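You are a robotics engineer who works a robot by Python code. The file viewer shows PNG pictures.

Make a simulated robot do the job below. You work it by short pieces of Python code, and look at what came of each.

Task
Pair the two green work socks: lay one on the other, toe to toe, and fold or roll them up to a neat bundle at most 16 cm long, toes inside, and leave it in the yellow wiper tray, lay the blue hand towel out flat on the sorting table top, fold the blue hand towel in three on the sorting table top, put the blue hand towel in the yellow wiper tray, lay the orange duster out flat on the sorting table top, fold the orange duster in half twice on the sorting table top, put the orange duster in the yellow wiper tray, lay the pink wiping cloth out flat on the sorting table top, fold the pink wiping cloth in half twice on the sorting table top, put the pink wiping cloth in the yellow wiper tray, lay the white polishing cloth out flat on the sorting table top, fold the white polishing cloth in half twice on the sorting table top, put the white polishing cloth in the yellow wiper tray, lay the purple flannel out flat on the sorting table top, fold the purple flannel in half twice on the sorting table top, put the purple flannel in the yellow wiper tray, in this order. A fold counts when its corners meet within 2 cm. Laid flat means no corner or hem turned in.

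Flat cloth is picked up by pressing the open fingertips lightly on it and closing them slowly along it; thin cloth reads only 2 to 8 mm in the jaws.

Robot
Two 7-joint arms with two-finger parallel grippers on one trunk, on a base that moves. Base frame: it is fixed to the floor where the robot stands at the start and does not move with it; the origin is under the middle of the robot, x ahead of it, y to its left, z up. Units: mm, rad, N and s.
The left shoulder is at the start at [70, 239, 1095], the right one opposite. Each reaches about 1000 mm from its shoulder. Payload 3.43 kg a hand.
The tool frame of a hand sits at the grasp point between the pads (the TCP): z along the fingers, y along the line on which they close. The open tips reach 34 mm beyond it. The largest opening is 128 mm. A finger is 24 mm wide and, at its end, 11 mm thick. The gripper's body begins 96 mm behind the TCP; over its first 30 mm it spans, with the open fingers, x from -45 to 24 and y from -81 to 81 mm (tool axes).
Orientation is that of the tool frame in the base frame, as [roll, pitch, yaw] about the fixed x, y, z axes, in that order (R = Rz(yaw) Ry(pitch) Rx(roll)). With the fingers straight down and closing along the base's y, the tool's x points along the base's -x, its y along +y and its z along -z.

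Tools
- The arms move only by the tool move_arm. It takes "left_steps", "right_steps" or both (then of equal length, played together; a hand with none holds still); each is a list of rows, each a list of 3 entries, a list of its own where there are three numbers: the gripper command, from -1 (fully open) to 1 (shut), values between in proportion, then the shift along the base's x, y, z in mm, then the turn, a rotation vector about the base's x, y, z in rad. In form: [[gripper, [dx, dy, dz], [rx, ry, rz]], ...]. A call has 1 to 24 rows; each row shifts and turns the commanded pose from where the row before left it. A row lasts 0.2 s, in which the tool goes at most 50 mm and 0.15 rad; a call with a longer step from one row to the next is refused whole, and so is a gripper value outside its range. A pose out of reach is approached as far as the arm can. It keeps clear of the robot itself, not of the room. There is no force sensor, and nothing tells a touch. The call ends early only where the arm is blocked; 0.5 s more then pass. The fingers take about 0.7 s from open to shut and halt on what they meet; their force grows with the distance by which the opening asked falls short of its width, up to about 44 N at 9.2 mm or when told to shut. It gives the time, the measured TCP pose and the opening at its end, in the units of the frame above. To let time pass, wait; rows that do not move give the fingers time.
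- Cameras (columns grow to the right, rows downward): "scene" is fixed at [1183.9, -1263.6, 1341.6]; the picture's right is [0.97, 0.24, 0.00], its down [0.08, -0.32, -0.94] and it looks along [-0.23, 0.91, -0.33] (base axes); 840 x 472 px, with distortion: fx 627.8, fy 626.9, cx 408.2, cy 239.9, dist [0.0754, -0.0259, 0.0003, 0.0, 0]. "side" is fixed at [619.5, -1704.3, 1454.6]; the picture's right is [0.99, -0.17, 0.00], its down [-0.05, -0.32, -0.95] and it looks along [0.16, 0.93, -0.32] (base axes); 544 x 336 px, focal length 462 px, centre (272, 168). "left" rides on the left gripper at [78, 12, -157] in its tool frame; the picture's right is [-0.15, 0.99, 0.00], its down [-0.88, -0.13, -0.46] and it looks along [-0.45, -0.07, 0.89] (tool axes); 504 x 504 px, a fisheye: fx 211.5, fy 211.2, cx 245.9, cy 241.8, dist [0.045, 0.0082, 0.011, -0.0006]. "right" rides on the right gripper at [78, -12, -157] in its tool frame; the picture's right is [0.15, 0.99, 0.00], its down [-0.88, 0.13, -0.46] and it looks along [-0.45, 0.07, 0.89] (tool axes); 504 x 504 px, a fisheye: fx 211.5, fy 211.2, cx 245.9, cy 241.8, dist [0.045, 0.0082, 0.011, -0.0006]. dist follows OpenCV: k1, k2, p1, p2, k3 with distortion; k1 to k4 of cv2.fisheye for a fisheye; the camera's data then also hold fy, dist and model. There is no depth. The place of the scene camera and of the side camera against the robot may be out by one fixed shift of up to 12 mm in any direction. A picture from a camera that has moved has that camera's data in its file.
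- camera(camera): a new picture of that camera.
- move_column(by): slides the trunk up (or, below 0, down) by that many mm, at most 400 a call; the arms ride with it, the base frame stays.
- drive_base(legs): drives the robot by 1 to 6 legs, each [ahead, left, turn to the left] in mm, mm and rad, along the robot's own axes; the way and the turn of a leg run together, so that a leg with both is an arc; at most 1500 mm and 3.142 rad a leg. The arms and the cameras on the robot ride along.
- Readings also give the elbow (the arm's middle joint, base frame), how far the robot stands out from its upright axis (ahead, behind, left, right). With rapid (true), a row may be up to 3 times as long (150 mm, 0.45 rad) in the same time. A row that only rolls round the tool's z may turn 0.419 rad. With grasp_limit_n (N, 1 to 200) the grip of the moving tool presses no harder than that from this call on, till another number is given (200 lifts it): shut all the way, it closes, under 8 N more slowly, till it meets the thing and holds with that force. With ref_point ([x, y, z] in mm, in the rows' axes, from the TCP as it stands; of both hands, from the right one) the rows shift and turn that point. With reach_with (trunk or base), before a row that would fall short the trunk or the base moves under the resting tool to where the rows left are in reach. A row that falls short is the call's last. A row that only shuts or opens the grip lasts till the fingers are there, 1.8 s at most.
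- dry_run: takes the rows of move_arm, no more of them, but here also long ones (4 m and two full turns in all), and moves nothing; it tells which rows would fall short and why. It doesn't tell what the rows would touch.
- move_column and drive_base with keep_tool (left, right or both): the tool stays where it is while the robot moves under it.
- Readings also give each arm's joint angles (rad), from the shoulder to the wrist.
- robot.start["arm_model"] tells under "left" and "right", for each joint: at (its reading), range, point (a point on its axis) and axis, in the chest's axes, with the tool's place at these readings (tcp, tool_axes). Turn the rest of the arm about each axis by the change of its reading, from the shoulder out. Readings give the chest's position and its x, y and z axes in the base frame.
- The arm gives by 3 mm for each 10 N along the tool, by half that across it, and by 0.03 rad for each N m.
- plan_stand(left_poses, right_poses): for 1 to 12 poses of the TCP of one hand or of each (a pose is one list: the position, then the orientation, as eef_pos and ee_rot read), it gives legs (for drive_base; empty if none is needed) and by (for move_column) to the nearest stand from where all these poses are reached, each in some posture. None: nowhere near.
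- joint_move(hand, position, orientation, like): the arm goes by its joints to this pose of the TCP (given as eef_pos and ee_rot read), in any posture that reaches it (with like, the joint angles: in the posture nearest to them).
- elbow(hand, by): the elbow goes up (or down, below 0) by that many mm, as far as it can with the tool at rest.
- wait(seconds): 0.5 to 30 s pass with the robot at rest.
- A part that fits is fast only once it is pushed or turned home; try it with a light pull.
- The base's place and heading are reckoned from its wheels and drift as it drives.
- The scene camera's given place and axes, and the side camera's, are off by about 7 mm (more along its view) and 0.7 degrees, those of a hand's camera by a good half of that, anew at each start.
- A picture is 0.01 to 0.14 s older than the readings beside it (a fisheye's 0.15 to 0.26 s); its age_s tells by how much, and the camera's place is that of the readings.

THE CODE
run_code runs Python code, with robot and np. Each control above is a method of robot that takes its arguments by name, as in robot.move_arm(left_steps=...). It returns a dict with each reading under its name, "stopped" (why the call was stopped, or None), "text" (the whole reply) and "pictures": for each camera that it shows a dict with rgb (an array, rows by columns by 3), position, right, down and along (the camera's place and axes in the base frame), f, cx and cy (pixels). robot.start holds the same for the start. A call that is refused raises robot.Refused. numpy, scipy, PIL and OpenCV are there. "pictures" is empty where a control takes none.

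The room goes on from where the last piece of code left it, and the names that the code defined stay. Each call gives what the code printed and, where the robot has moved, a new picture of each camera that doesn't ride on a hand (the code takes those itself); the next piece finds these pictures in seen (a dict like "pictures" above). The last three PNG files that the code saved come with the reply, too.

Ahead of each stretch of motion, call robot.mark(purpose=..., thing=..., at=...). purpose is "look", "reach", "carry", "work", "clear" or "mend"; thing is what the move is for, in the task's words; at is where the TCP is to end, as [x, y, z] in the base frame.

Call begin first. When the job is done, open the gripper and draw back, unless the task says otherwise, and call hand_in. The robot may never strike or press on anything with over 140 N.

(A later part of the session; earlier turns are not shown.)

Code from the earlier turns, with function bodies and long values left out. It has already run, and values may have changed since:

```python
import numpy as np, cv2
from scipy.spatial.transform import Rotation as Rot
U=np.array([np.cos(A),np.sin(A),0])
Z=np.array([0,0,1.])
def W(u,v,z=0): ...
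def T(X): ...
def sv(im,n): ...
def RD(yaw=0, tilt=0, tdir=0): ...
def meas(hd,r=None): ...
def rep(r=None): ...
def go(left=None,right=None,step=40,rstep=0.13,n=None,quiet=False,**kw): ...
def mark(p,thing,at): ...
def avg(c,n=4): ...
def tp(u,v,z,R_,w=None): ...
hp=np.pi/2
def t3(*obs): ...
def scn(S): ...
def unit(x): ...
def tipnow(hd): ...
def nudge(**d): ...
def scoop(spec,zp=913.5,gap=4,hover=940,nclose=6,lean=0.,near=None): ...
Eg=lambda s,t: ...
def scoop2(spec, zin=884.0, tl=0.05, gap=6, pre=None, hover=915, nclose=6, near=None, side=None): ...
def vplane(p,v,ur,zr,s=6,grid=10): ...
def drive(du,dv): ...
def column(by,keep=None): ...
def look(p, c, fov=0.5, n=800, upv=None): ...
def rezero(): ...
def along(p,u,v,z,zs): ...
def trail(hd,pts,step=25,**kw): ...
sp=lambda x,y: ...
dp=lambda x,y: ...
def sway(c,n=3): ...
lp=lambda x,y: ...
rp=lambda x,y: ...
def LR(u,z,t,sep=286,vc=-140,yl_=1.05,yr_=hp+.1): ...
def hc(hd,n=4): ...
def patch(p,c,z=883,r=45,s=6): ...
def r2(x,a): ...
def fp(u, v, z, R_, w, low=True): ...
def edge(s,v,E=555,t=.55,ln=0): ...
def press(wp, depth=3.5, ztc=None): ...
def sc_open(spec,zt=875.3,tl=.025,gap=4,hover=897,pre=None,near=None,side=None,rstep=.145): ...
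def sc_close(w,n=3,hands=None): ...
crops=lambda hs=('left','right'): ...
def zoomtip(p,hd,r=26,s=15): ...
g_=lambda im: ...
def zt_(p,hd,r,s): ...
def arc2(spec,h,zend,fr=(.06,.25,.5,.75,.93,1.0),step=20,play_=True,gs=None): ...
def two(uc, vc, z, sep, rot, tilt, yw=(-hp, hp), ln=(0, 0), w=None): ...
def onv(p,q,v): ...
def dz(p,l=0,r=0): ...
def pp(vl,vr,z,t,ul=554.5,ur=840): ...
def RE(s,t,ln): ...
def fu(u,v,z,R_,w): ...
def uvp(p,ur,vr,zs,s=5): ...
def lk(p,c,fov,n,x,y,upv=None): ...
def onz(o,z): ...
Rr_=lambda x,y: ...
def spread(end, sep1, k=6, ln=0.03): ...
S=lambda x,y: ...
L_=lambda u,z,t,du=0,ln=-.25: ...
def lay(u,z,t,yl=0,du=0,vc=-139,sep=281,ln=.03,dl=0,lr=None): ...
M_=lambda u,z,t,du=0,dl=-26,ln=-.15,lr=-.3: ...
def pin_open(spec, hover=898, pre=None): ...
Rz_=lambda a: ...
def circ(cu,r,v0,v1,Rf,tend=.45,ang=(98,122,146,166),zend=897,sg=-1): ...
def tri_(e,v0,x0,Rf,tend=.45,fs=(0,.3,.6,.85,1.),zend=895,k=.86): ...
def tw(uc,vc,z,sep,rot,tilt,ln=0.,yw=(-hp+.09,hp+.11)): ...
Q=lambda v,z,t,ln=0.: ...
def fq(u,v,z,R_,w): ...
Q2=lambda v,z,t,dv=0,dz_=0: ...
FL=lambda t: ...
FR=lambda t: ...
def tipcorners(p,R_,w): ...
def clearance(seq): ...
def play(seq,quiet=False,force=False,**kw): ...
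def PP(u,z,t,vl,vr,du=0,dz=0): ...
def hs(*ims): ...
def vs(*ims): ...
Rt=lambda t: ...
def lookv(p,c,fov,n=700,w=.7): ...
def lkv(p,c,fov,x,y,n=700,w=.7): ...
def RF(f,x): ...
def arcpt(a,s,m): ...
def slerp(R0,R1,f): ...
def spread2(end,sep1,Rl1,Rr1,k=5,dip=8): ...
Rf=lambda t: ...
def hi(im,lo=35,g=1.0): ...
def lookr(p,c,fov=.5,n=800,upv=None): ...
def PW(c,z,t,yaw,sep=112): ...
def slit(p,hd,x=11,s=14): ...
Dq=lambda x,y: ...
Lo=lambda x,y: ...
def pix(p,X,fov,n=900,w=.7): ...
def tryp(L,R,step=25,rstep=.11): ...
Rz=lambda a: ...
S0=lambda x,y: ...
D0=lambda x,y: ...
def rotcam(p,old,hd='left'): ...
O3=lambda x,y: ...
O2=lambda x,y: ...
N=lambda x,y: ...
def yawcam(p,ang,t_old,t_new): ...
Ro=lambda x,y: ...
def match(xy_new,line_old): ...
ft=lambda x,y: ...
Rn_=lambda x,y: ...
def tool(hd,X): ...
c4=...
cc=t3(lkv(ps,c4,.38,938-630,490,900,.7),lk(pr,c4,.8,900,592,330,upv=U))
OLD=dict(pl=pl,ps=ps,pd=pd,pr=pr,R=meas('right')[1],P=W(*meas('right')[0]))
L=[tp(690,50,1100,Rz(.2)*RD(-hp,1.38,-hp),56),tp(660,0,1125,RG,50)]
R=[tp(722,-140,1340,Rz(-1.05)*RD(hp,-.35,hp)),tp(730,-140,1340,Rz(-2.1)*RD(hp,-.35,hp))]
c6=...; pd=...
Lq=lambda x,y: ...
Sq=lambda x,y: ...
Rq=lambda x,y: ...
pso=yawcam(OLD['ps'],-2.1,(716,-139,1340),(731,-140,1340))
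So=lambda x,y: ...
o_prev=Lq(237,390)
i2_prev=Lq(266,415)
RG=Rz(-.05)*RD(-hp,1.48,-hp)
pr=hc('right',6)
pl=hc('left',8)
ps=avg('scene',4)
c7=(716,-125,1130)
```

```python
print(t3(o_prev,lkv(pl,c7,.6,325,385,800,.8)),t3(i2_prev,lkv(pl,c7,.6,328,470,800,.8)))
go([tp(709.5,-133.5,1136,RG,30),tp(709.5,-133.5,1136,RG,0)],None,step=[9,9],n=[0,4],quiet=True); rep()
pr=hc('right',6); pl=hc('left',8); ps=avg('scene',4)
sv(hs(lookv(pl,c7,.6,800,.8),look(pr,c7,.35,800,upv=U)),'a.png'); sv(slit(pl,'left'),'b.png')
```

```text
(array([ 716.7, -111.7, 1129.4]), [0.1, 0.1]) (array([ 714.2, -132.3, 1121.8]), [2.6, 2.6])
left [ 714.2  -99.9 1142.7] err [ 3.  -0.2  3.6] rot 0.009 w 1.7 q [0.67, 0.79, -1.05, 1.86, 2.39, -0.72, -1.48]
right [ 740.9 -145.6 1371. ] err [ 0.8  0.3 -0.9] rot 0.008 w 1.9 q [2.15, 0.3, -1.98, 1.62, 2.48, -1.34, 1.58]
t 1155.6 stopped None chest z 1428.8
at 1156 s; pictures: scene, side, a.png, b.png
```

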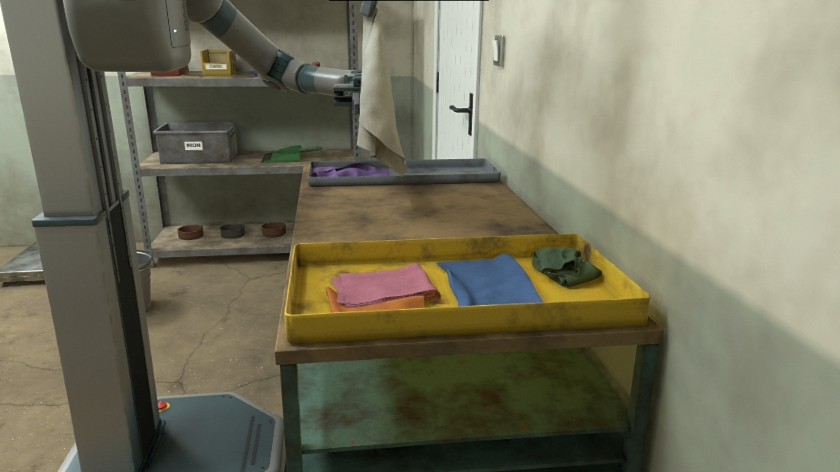

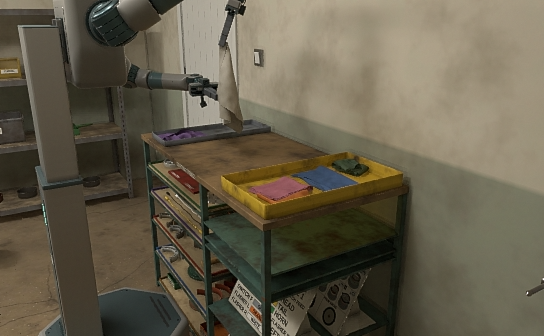

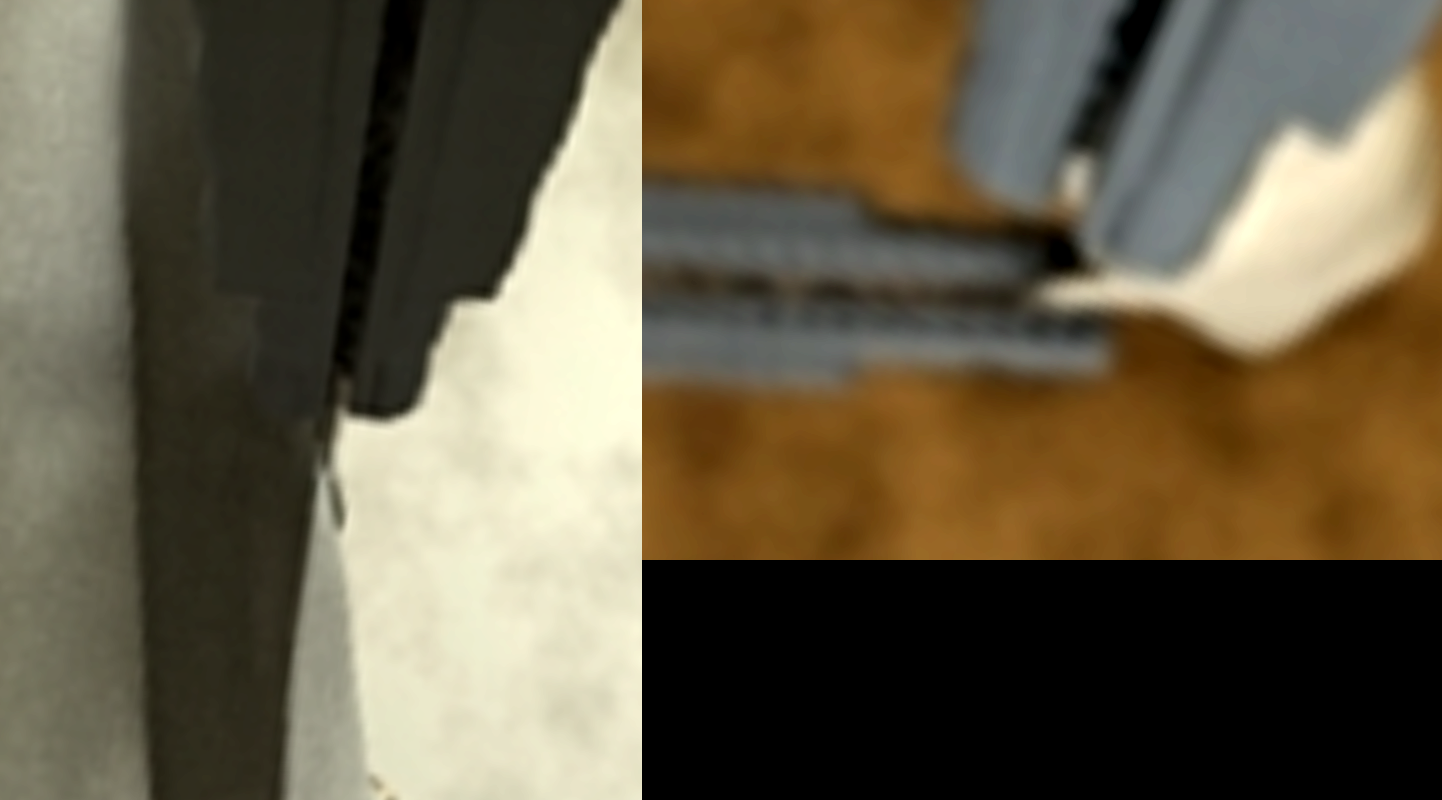

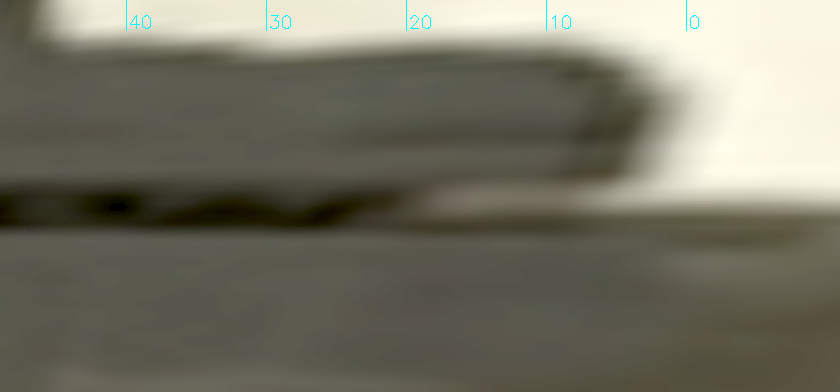

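```python
mark('mend','white polishing cloth',(720,-30,1310))
L=[tp(712,-60,1165,RD(-hp,1.15,-hp)),tp(716,-15,1230,RD(-hp,.7,-hp)),tp(720,0,1315,RD(-hp,.15,-hp))]
R=[tp(728,-155,1335,Rz(-1.4)*RD(hp,-.25,hp)),tp(724,-175,1325,Rz(-.7)*RD(hp,-.1,hp)),tp(720,-190,1315,RD(hp,.1,hp))]
if tryp(L,R,22,.12):
    go(L,R,step=22,rstep=.12,quiet=True); rep(); robot.wait(seconds=1.5)
    pr=hc('right',6); ps=avg('scene',6); pd=avg('side',6); pl=hc('left',8)
    c4=(720,-95,1170)
    sv(hs(lookv(ps,c4,.33,900,.7),lookv(pd,c4,.27,900,.7)),'a.png')
    sv(hs(look(pl,(720,-95,1280),.9,900,upv=U),look(pr,(720,-95,1280),.9,900,upv=U)),'b.png')
```

```text
None every row is in reach
left [ 724.6    4.4 1352.3] err [ 4.6 -0.7  3.7] rot 0.005 w 1.7 q [1.82, 0.71, -1.44, 2.02, 1.91, -1.6, -0.21]
right [ 721.7 -192.8 1348.4] err [ 1.7  0.6 -0.4] rot 0.006 w 1.9 q [1.97, 0.48, -1.64, 1.95, 1.95, -1.45, -0.13]
t 1160.8 stopped None chest z 1430.0
at 1162 s; pictures: scene, side, a.png, b.png
```

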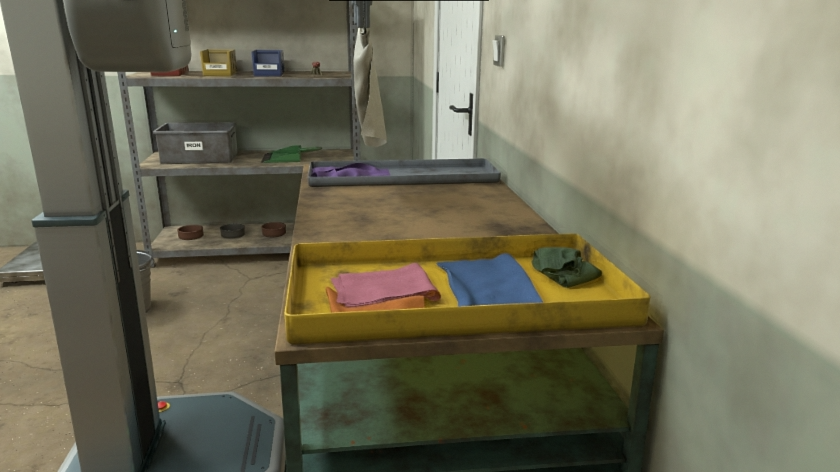

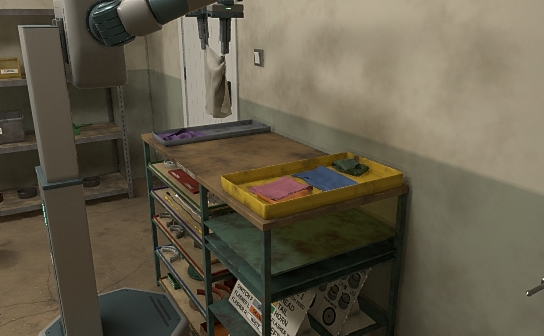

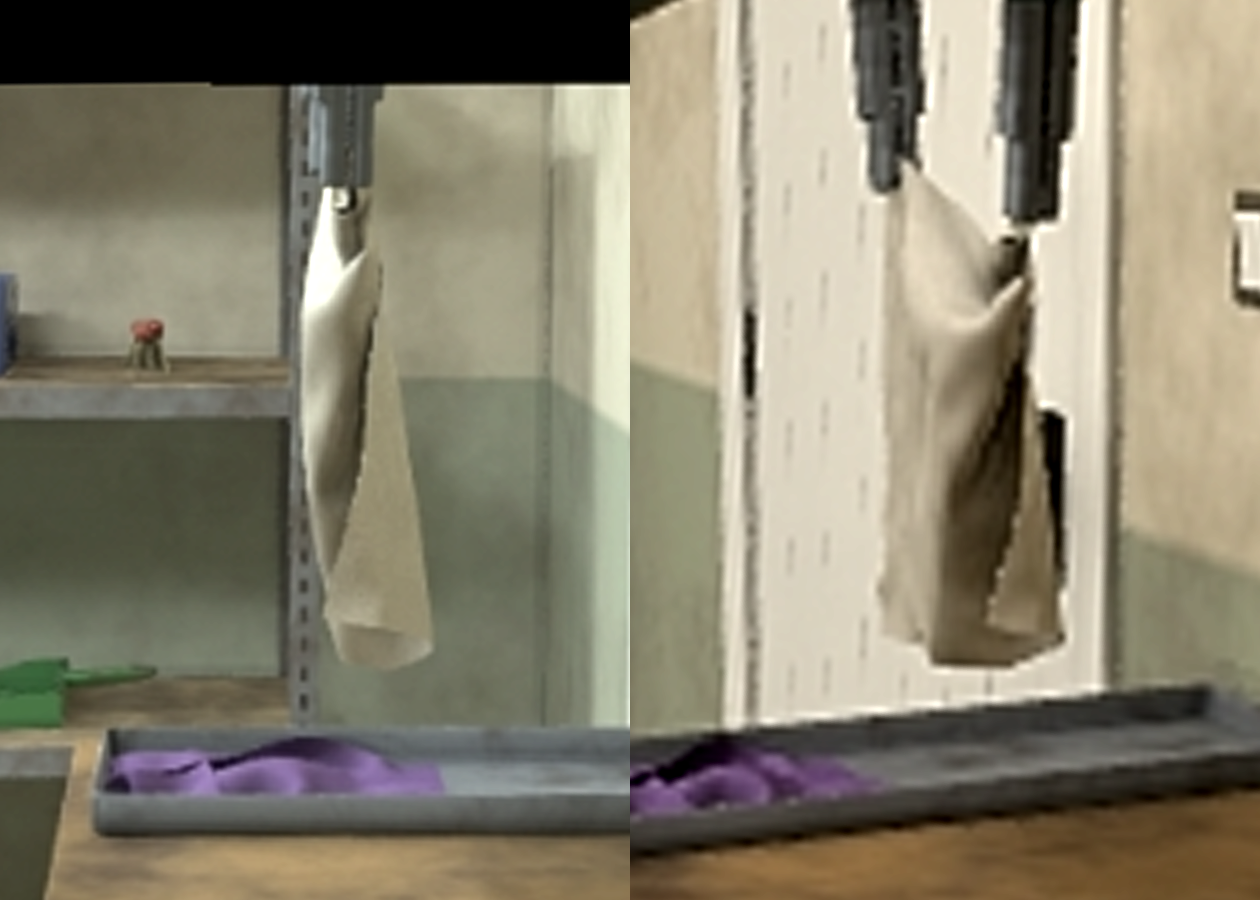

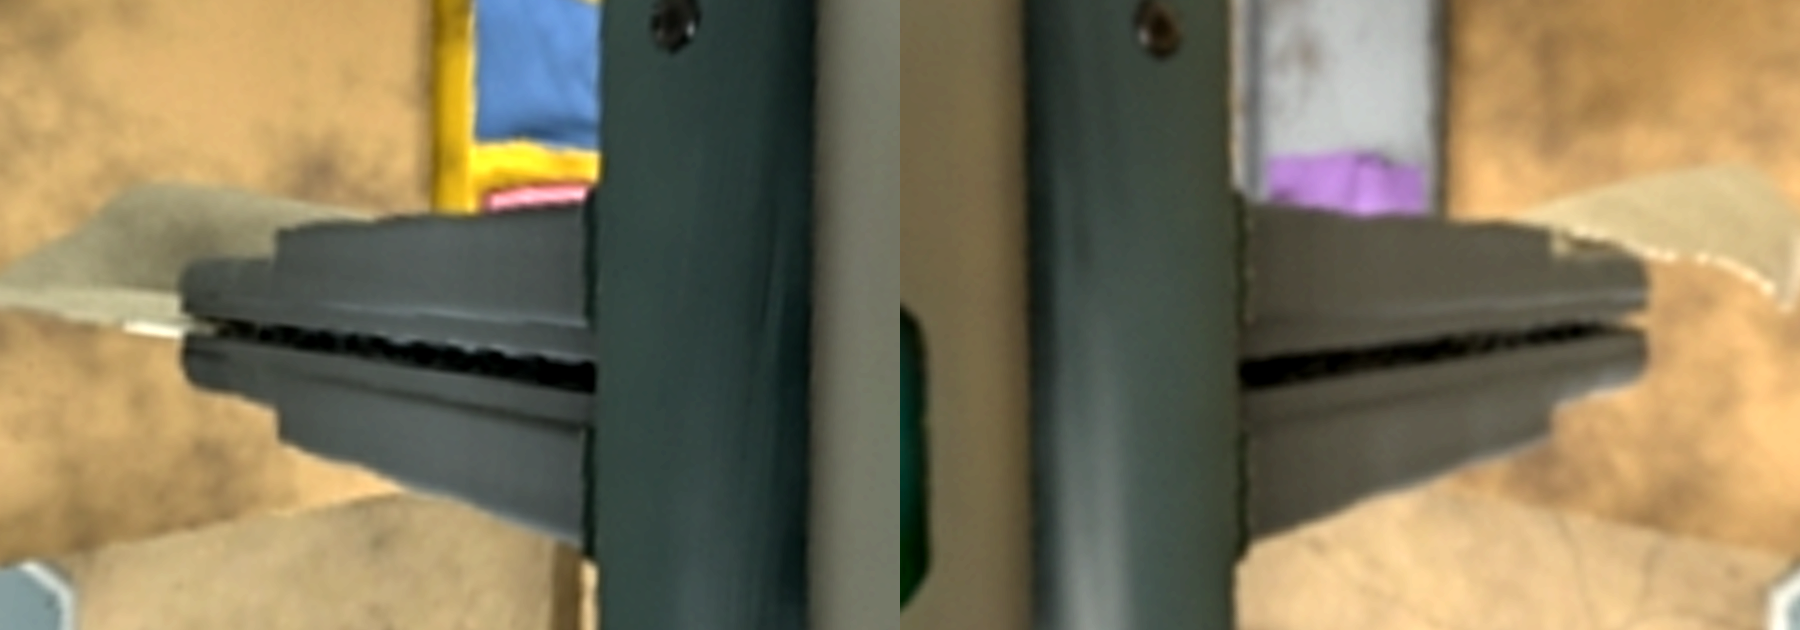

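```python
mark('mend','white polishing cloth',(720,-110,1120))
RR=RD(hp,1.45,hp)
L=[tp(720,0,1325,RD(-hp,0,-hp)),tp(720,0,1340,RD(-hp,-.45,-hp)),tp(720,0,1345,RD(-hp,-.85,-hp)),None,None]
R=[tp(720,-165,1255,RD(hp,.7,hp)),tp(720,-120,1200,RD(hp,1.15,hp)),tp(720,-60,1165,RR),tp(720,-60,1165,RR,44),tp(720,-125,1125,RR,50)]
if tryp(L,R,22,.12):
    go(L,R,step=[22,22,22,20,16],n=[0,0,0,3,0],rstep=.12,quiet=True); rep(); robot.wait(seconds=2)
    pr=hc('right',8); ps=avg('scene',6); pd=avg('side',6); pl=hc('left',8)
    c6=(720,-10,1140)
    sv(hs(lookv(pr,c6,.9,900,.8),look(pl,c6,.7,900,upv=U)),'a.png')
```

```text
None every row is in reach
left [ 726.1  -24.8 1370.9] err [6.1 0.7 3.5] rot 0.007 w 1.7 q [2.26, 0.02, -2.16, 1.77, 2.08, -1.83, -0.21]
right [ 721.7 -159.  1128.1] err [ 1.7 -0.2 -1. ] rot 0.004 w 49.8 q [0.67, 0.75, -1.08, 1.87, 2.29, -0.64, -1.41]
t 1168.7 stopped None chest z 1429.6
at 1172 s; pictures: scene, side, a.png
```

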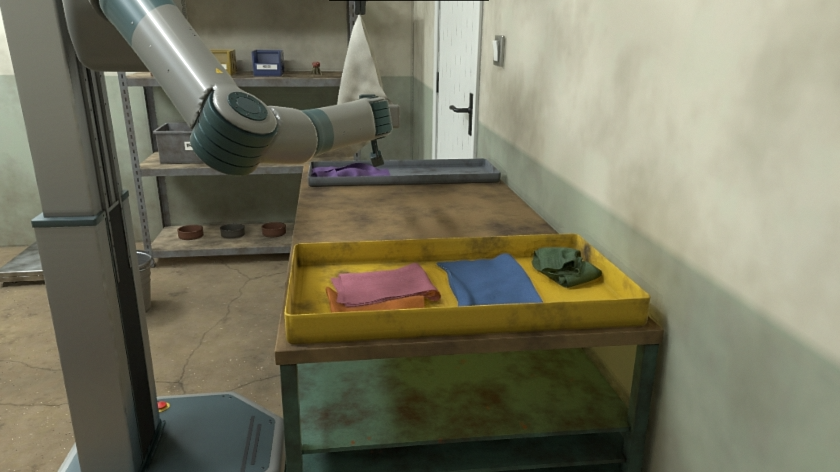

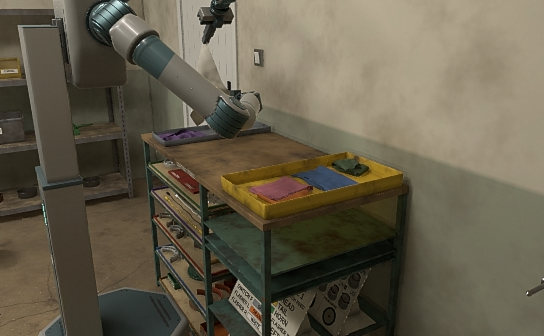

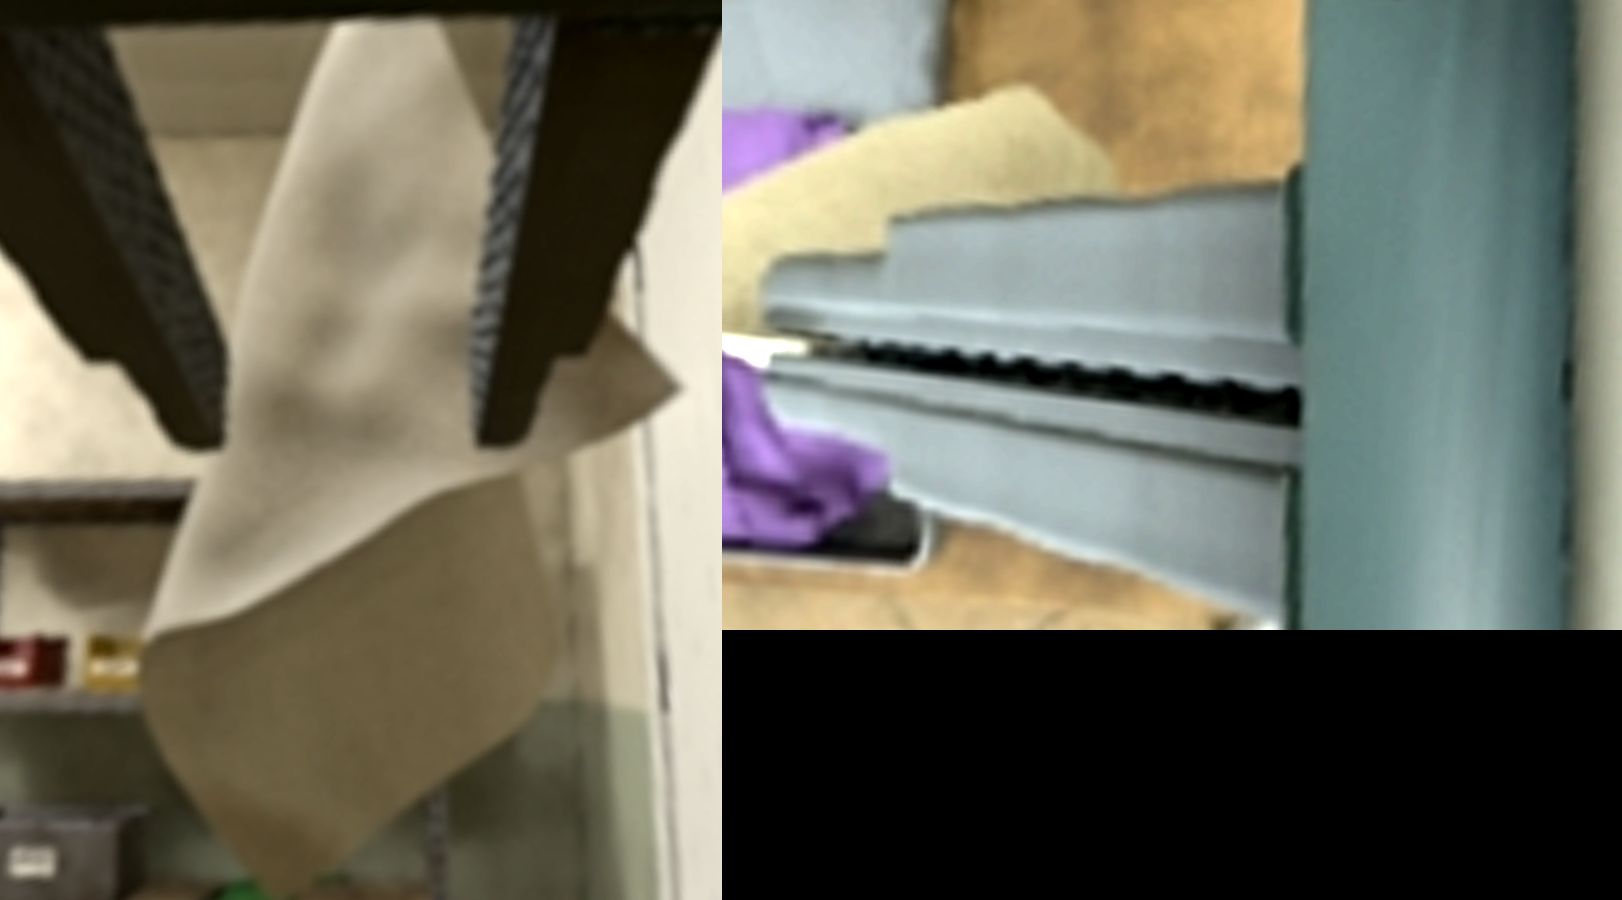

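```python
OLD=dict(pl=pl,ps=ps,pd=pd,pr=pr,R=meas('left')[1],P=W(*meas('left')[0]))
o_prev=lkv(pr,c6,.9,683,388,900,.8)
print([onv(*o_prev,v_) for v_ in (-60,-40,-20,0)])
RLs=Rz(-1.2)*RD(-hp,-.6,-hp)
L=[tp(735,15,1345,RLs)]; R=[tp(720,-160,1150,RR,50)]
if tryp(L,R,15,.1):
    go(L,R,step=15,rstep=.1,quiet=True); rep(); robot.wait(seconds=2)
    pr=hc('right',8); ps=avg('scene',6); pd=avg('side',6); pl=hc('left',8)
    c7=(725,-60,1145)
    sv(hs(lookv(pr,c7,.8,900,.8),look(pl,c7,.7,900,upv=U)),'a.png')
```

```text
[array([ 810.7,  -60. , 1145.1]), array([ 816.6,  -40. , 1150.9]), array([ 822.4,  -20. , 1156.7]), array([ 828.2,   -0. , 1162.5])]
None every row is in reach
left [ 721.9    8.1 1375.8] err [4.8 0.1 2.7] rot 0.005 w 1.7 q [2.32, 0.5, -1.94, 2.34, 1.54, -1.47, -1.01]
right [ 720.5 -193.3 1153.3] err [ 0.5  0.5 -0.8] rot 0.004 w 49.8 q [0.67, 0.83, -1.02, 1.9, 2.34, -0.69, -1.4]
t 1175.3 stopped None chest z 1430.3
at 1178 s; pictures: scene, side, a.png
```

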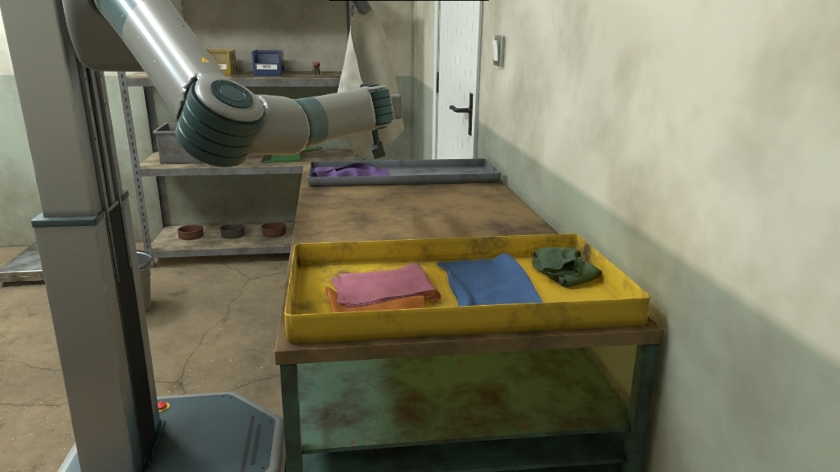

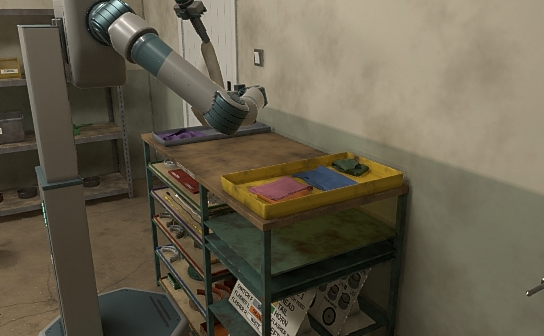

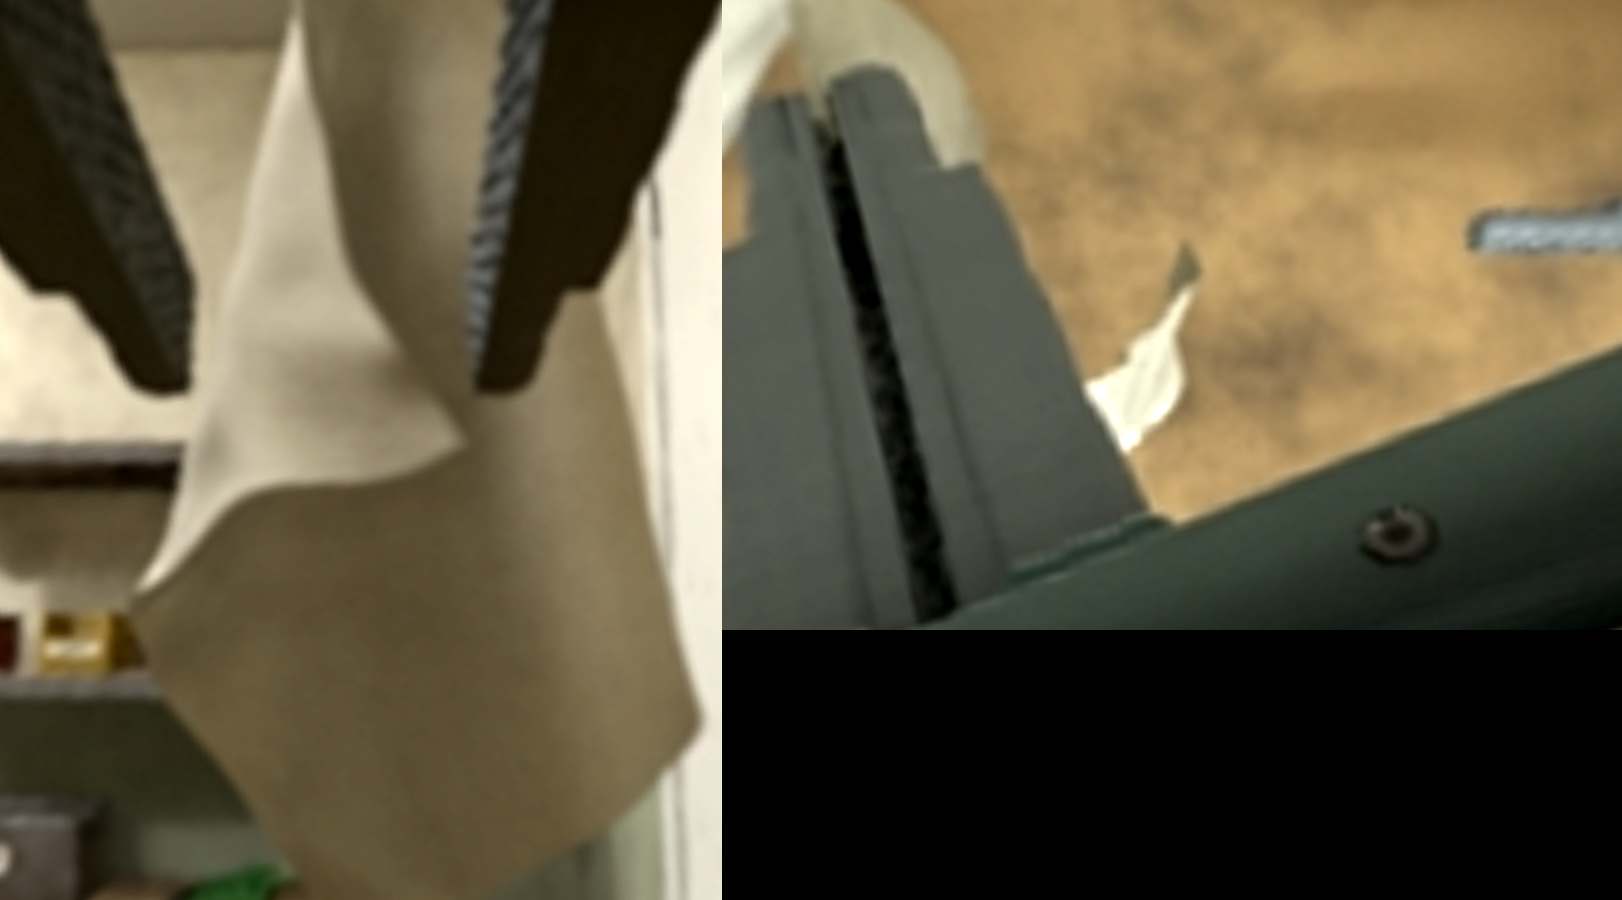

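```python
Rn_=lambda x,y:lkv(pr,c7,.8,x,y,900,.8); Lq=lambda x,y:lk(pl,c7,.7,900,x-722,y,upv=U)
C0,e=t3(Rn_(468,443),Lq(1187,243)); print(C0,e)
print('bottom hem',t3(Rn_(330,483),Lq(1187,378)),'up hem',t3(Rn_(350,270),Lq(1128,350)))
tl=tipnow('left')+[4,0,0]; an=-.75
d=C0-tl; d2=Rot.from_euler('z',an).apply(d); tgtC=np.array([720,-70.,C0[2]]); new=tgtC-d2-[4,0,0]; print(new.round(0))
RLs=Rz(-1.2+an)*RD(-hp,-.5,-hp); RR=Rz(.3)*RD(hp,1.62,hp); f=T(RR.apply([0,0,1]))
L=[tp(*new,RLs)]; R=[tp(*(tgtC+[0,0,10]-f*45),RR,50)]
if tryp(L,R,12,.09):
    go(L,R,step=12,rstep=.09,quiet=True); rep(); robot.wait(seconds=2)
    pr=hc('right',8); ps=avg('scene',6); pd=avg('side',6); pl=hc('left',8)
    c7=tuple(tgtC)
    sv(hs(lookv(pr,c7,.7,900,.8),look(pl,c7,.5,900,upv=U)),'a.png')
```

```text
[ 750.9  -65.3 1145.3] [3.0, 3.0]
bottom hem (array([ 710.9,  -65.9, 1135. ]), [6.1, 6.1]) up hem (array([ 716.9,  -41. , 1202.7]), [4.5, 4.5])
[ 762.   -3. 1345.]
None every row is in reach
left [ 752.5    3.8 1378. ] err [5.6 0.9 3.2] rot 0.003 w 1.7 q [2.22, 0.75, -1.87, 2.26, 1.57, -1.18, -1.99]
right [ 744.9 -145.1 1149.7] err [ 1.5  0.3 -1.7] rot 0.008 w 49.8 q [0.73, 0.56, -0.99, 1.52, 2.5, -1.13, -1.6]
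t 1180.3 stopped None chest z 1430.0
at 1184 s; pictures: scene, side, a.png
```

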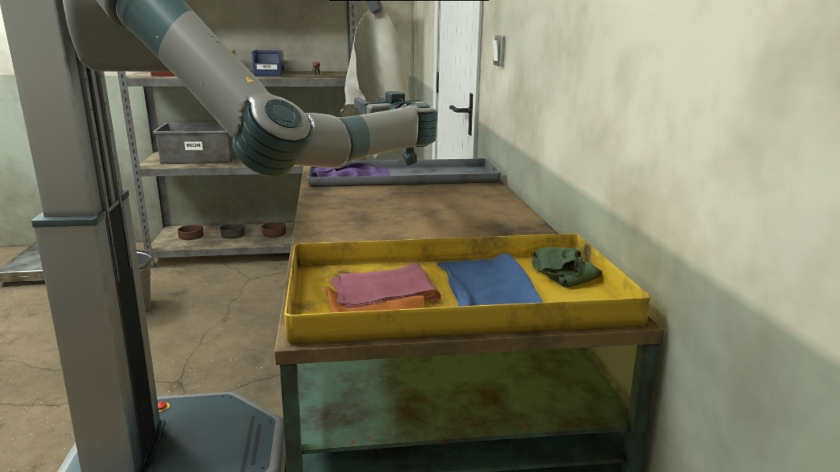

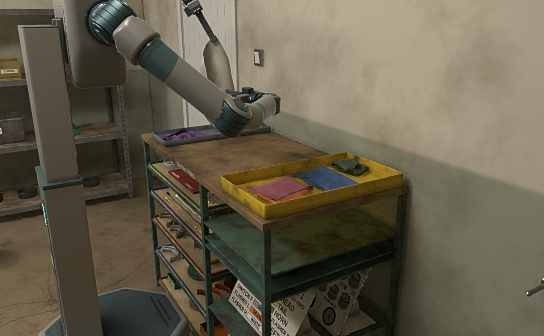

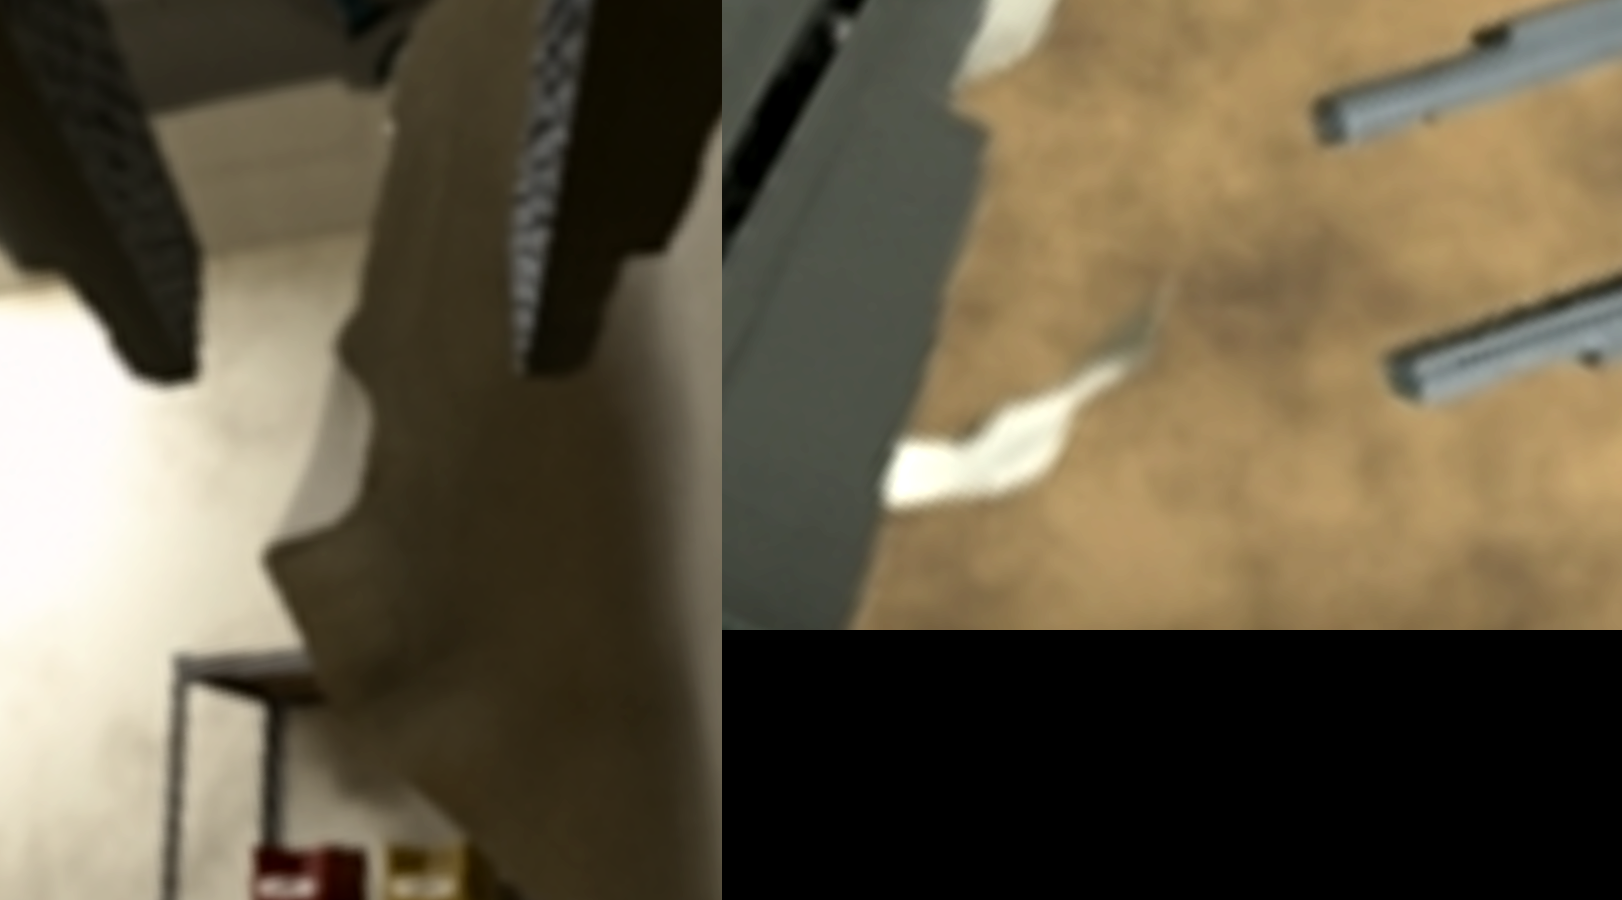

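```python
pr=hc('right',16); pl=hc('left',12)
im=lookr(pr,c7,.45,900).astype(float); im=np.clip((im-np.percentile(im,8))/(np.percentile(im,55)-np.percentile(im,8)),0,1)*255
o=lk(pl,c7,.5,900,1175-722,270,upv=U)
im=im.astype(np.uint8).copy()
def pixl(p,c,fov,n,X):
    Xc=W(*c); a=unit(Xc-p['position']); r=unit(np.cross(a,Z)); d=np.cross(a,r); e=W(*X)-p['position']
    return int(((e@r)/(e@a)+fov/2)/fov*(n-1)),int(((e@d)/(e@a)+fov/2)/fov*(n-1))-int(n*.15)
for z in (1135,1145,1155): X=onz(o,z); print(X); cv2.circle(im,pixl(pr,c7,.45,900,X),4,(255,0,0),1)
sv(hs(im,look(pl,c7,.25,900,upv=U)),'a.png')
```

```text
[ 730.   -72.5 1135. ]
[ 730.2  -70.9 1145. ]
[ 730.5  -69.3 1155. ]
at 1185 s; pictures: a.png
```

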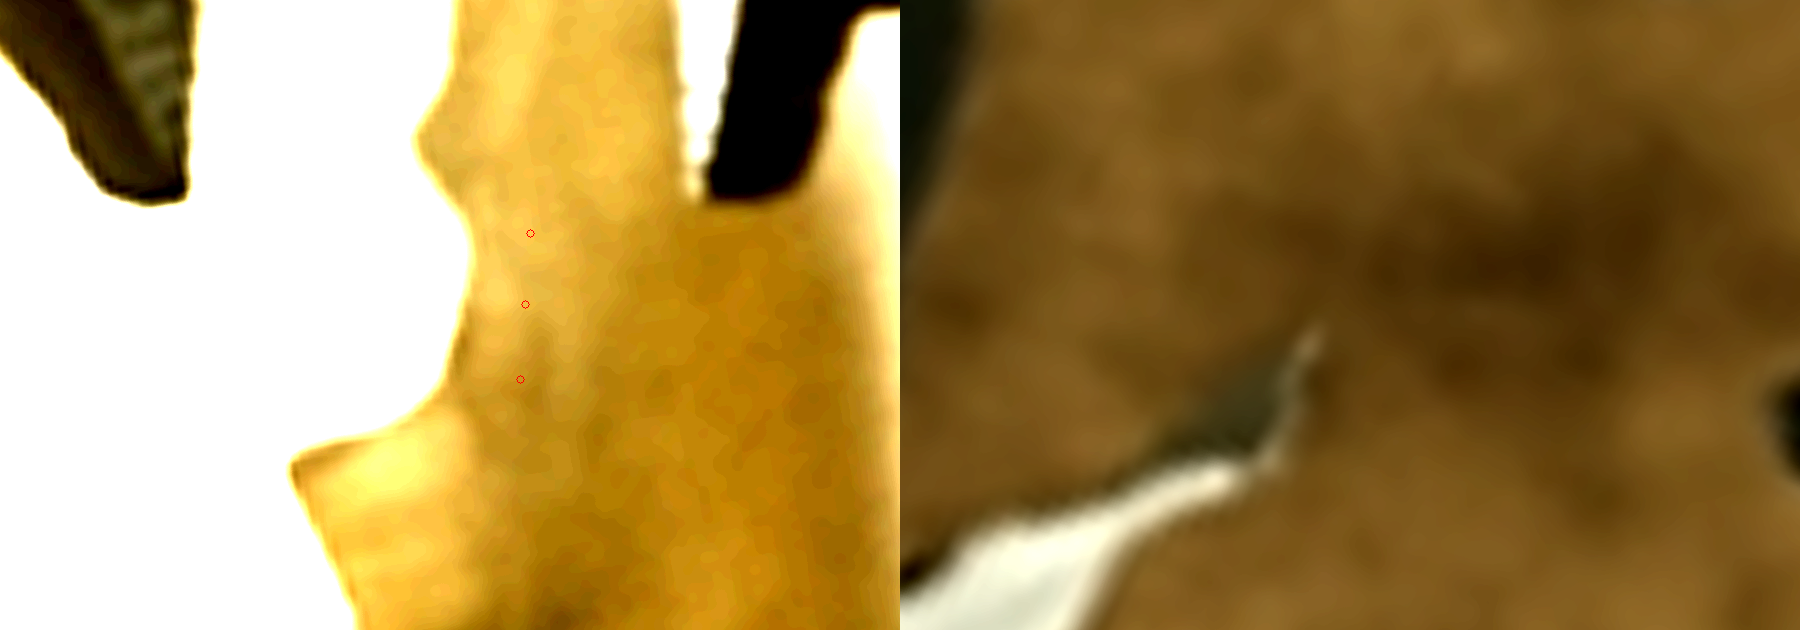

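```python
RR=Rz(.55)*RD(hp,1.12,hp); f=T(RR.apply([0,0,1])); tg=np.array([713.5,-52,1147.])
R=[tp(*(tg-f*48),RR,48),tp(*tg,RR,46)]
go(None,R,step=[12,11],rstep=.1,quiet=True)
pr=hc('right',10); pl=hc('left',8); ps=avg('scene',4); pd=avg('side',4); rep()
sv(hs(lookv(pr,(720,-60,1145),.5,700,.9),look(pl,(720,-60,1145),.3,900,upv=U)),'a.png')
sv(hs(look(ps,(720,-60,1145),.1,800),look(pd,(720,-60,1145),.1,800)),'b.png')
```

```text
left [ 752.3    4.  1377. ] err [5.5 1.1 2.2] rot 0.005 w 1.7 q [2.22, 0.75, -1.87, 2.26, 1.57, -1.18, -1.98]
right [ 730.   -78.3 1159.6] err [ 0.5 -0.2 -2.2] rot 0.006 w 46.1 q [1.09, 0.44, -1.26, 1.57, 2.18, -1.18, -1.28]
t 1188.8 stopped None chest z 1429.2
at 1189 s; pictures: scene, side, a.png, b.png
```

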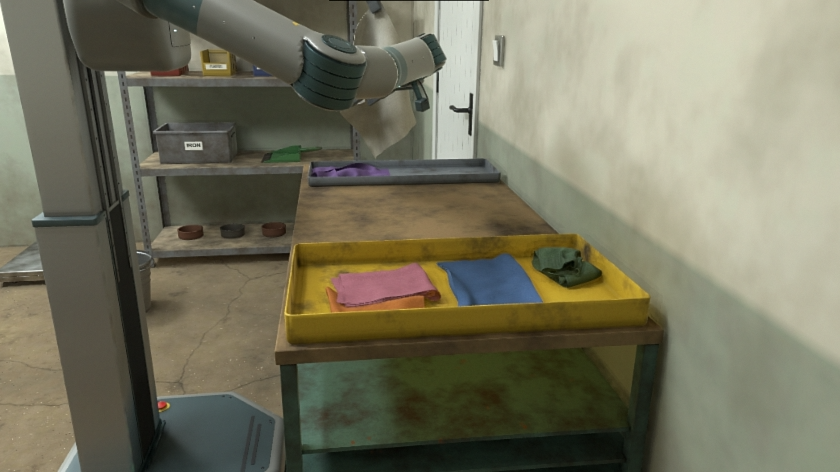

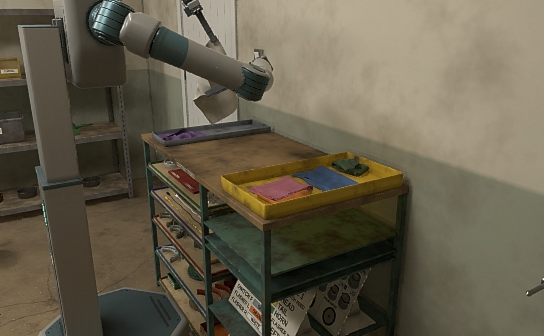

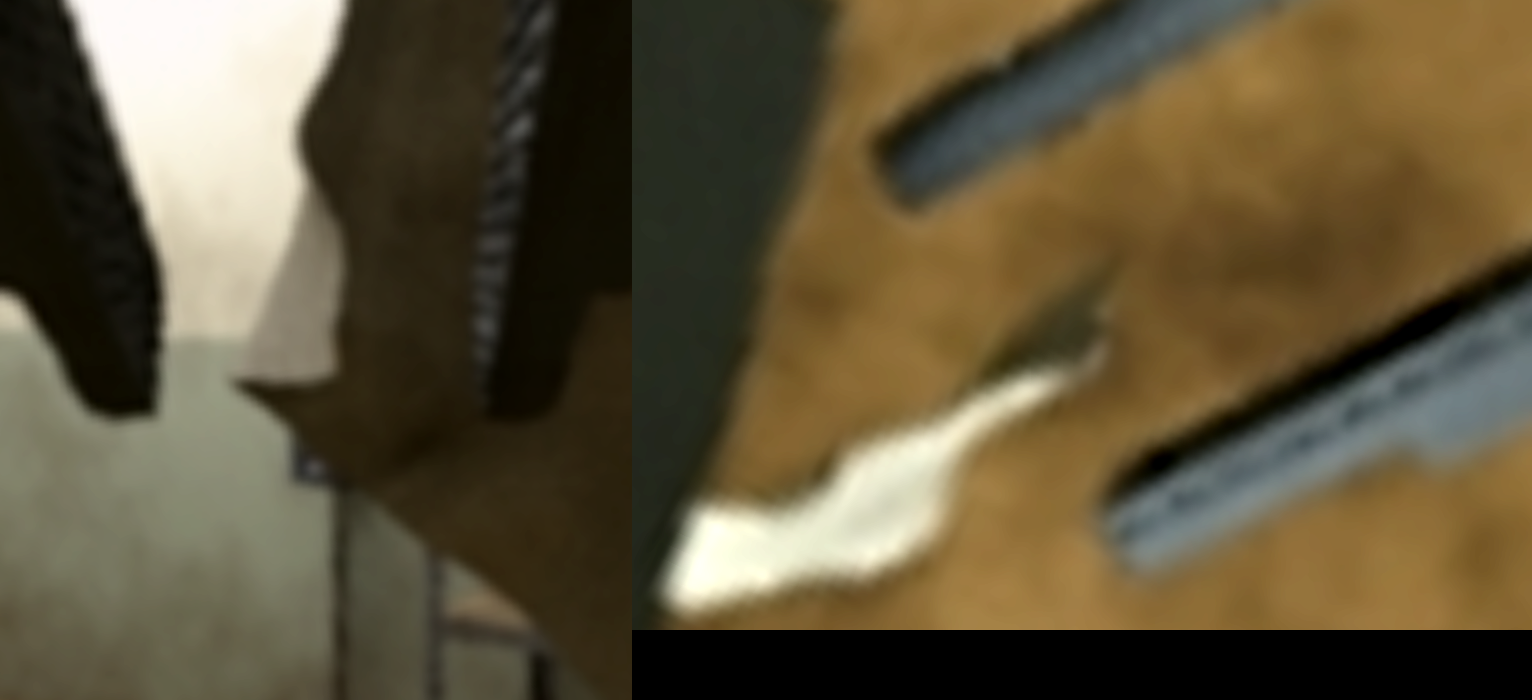

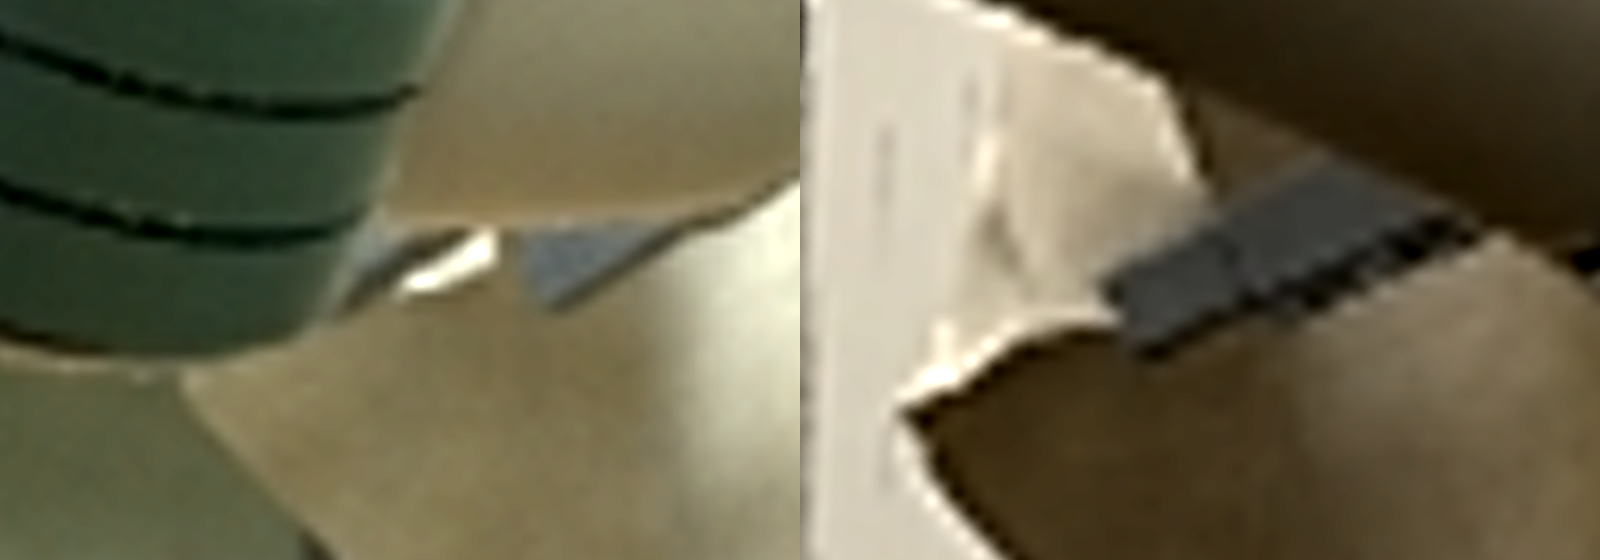

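```python
go(None,[tp(*(tg+[0,1,3]),RR,30),tp(*(tg+[0,1,3]),RR,0)],n=[2,3],quiet=True); print(meas('right')[2])
pr=hc('right',8); sv(slit(pr,'right'),'c.png')
mark('mend','white polishing cloth',(740,-95,1260))
L=[tp(752,0,1325,Rz(-1.3)*RD(-hp,-.4,-hp)),tp(745,8,1300,Rz(-.6)*RD(-hp,-.15,-hp)),tp(740,12,1270,RD(-hp,.12,-hp))]
R=[tp(720,-105,1160,Rz(.35)*RD(hp,.85,hp)),tp(730,-165,1205,Rz(.15)*RD(hp,.5,hp)),tp(740,-203,1270,RD(hp,.15,hp))]
if meas('right')[2]>1.2 and tryp(L,R,20,.11):
    go(L,R,step=20,rstep=.11,quiet=True); rep(); robot.wait(seconds=1.)
    pr=hc('right',6); ps=avg('scene',6); pd=avg('side',6); pl=hc('left',8)
    c4=(740,-95,1130)
    sv(hs(lookv(ps,c4,.33,900,.7),lookv(pd,c4,.27,900,.7)),'a.png')
    sv(hs(look(pl,(740,0,1230),.7,900,upv=U),look(pr,(740,-190,1230),.7,900,upv=U)),'b.png')
```

```text
1.9
None every row is in reach
left [ 744.8   15.8 1307.2] err [ 4.8 -0.2  3.4] rot 0.007 w 1.7 q [2.16, 0.66, -2.04, 2.0, 2.01, -1.21, -0.4]
right [ 741.3 -207.2 1302.9] err [ 1.3  0.9 -0.7] rot 0.010 w 1.9 q [1.78, 0.54, -1.53, 1.96, 1.81, -1.49, -0.15]
t 1195.0 stopped None chest z 1428.7
at 1196 s; pictures: scene, side, c.png, a.png, b.png
```

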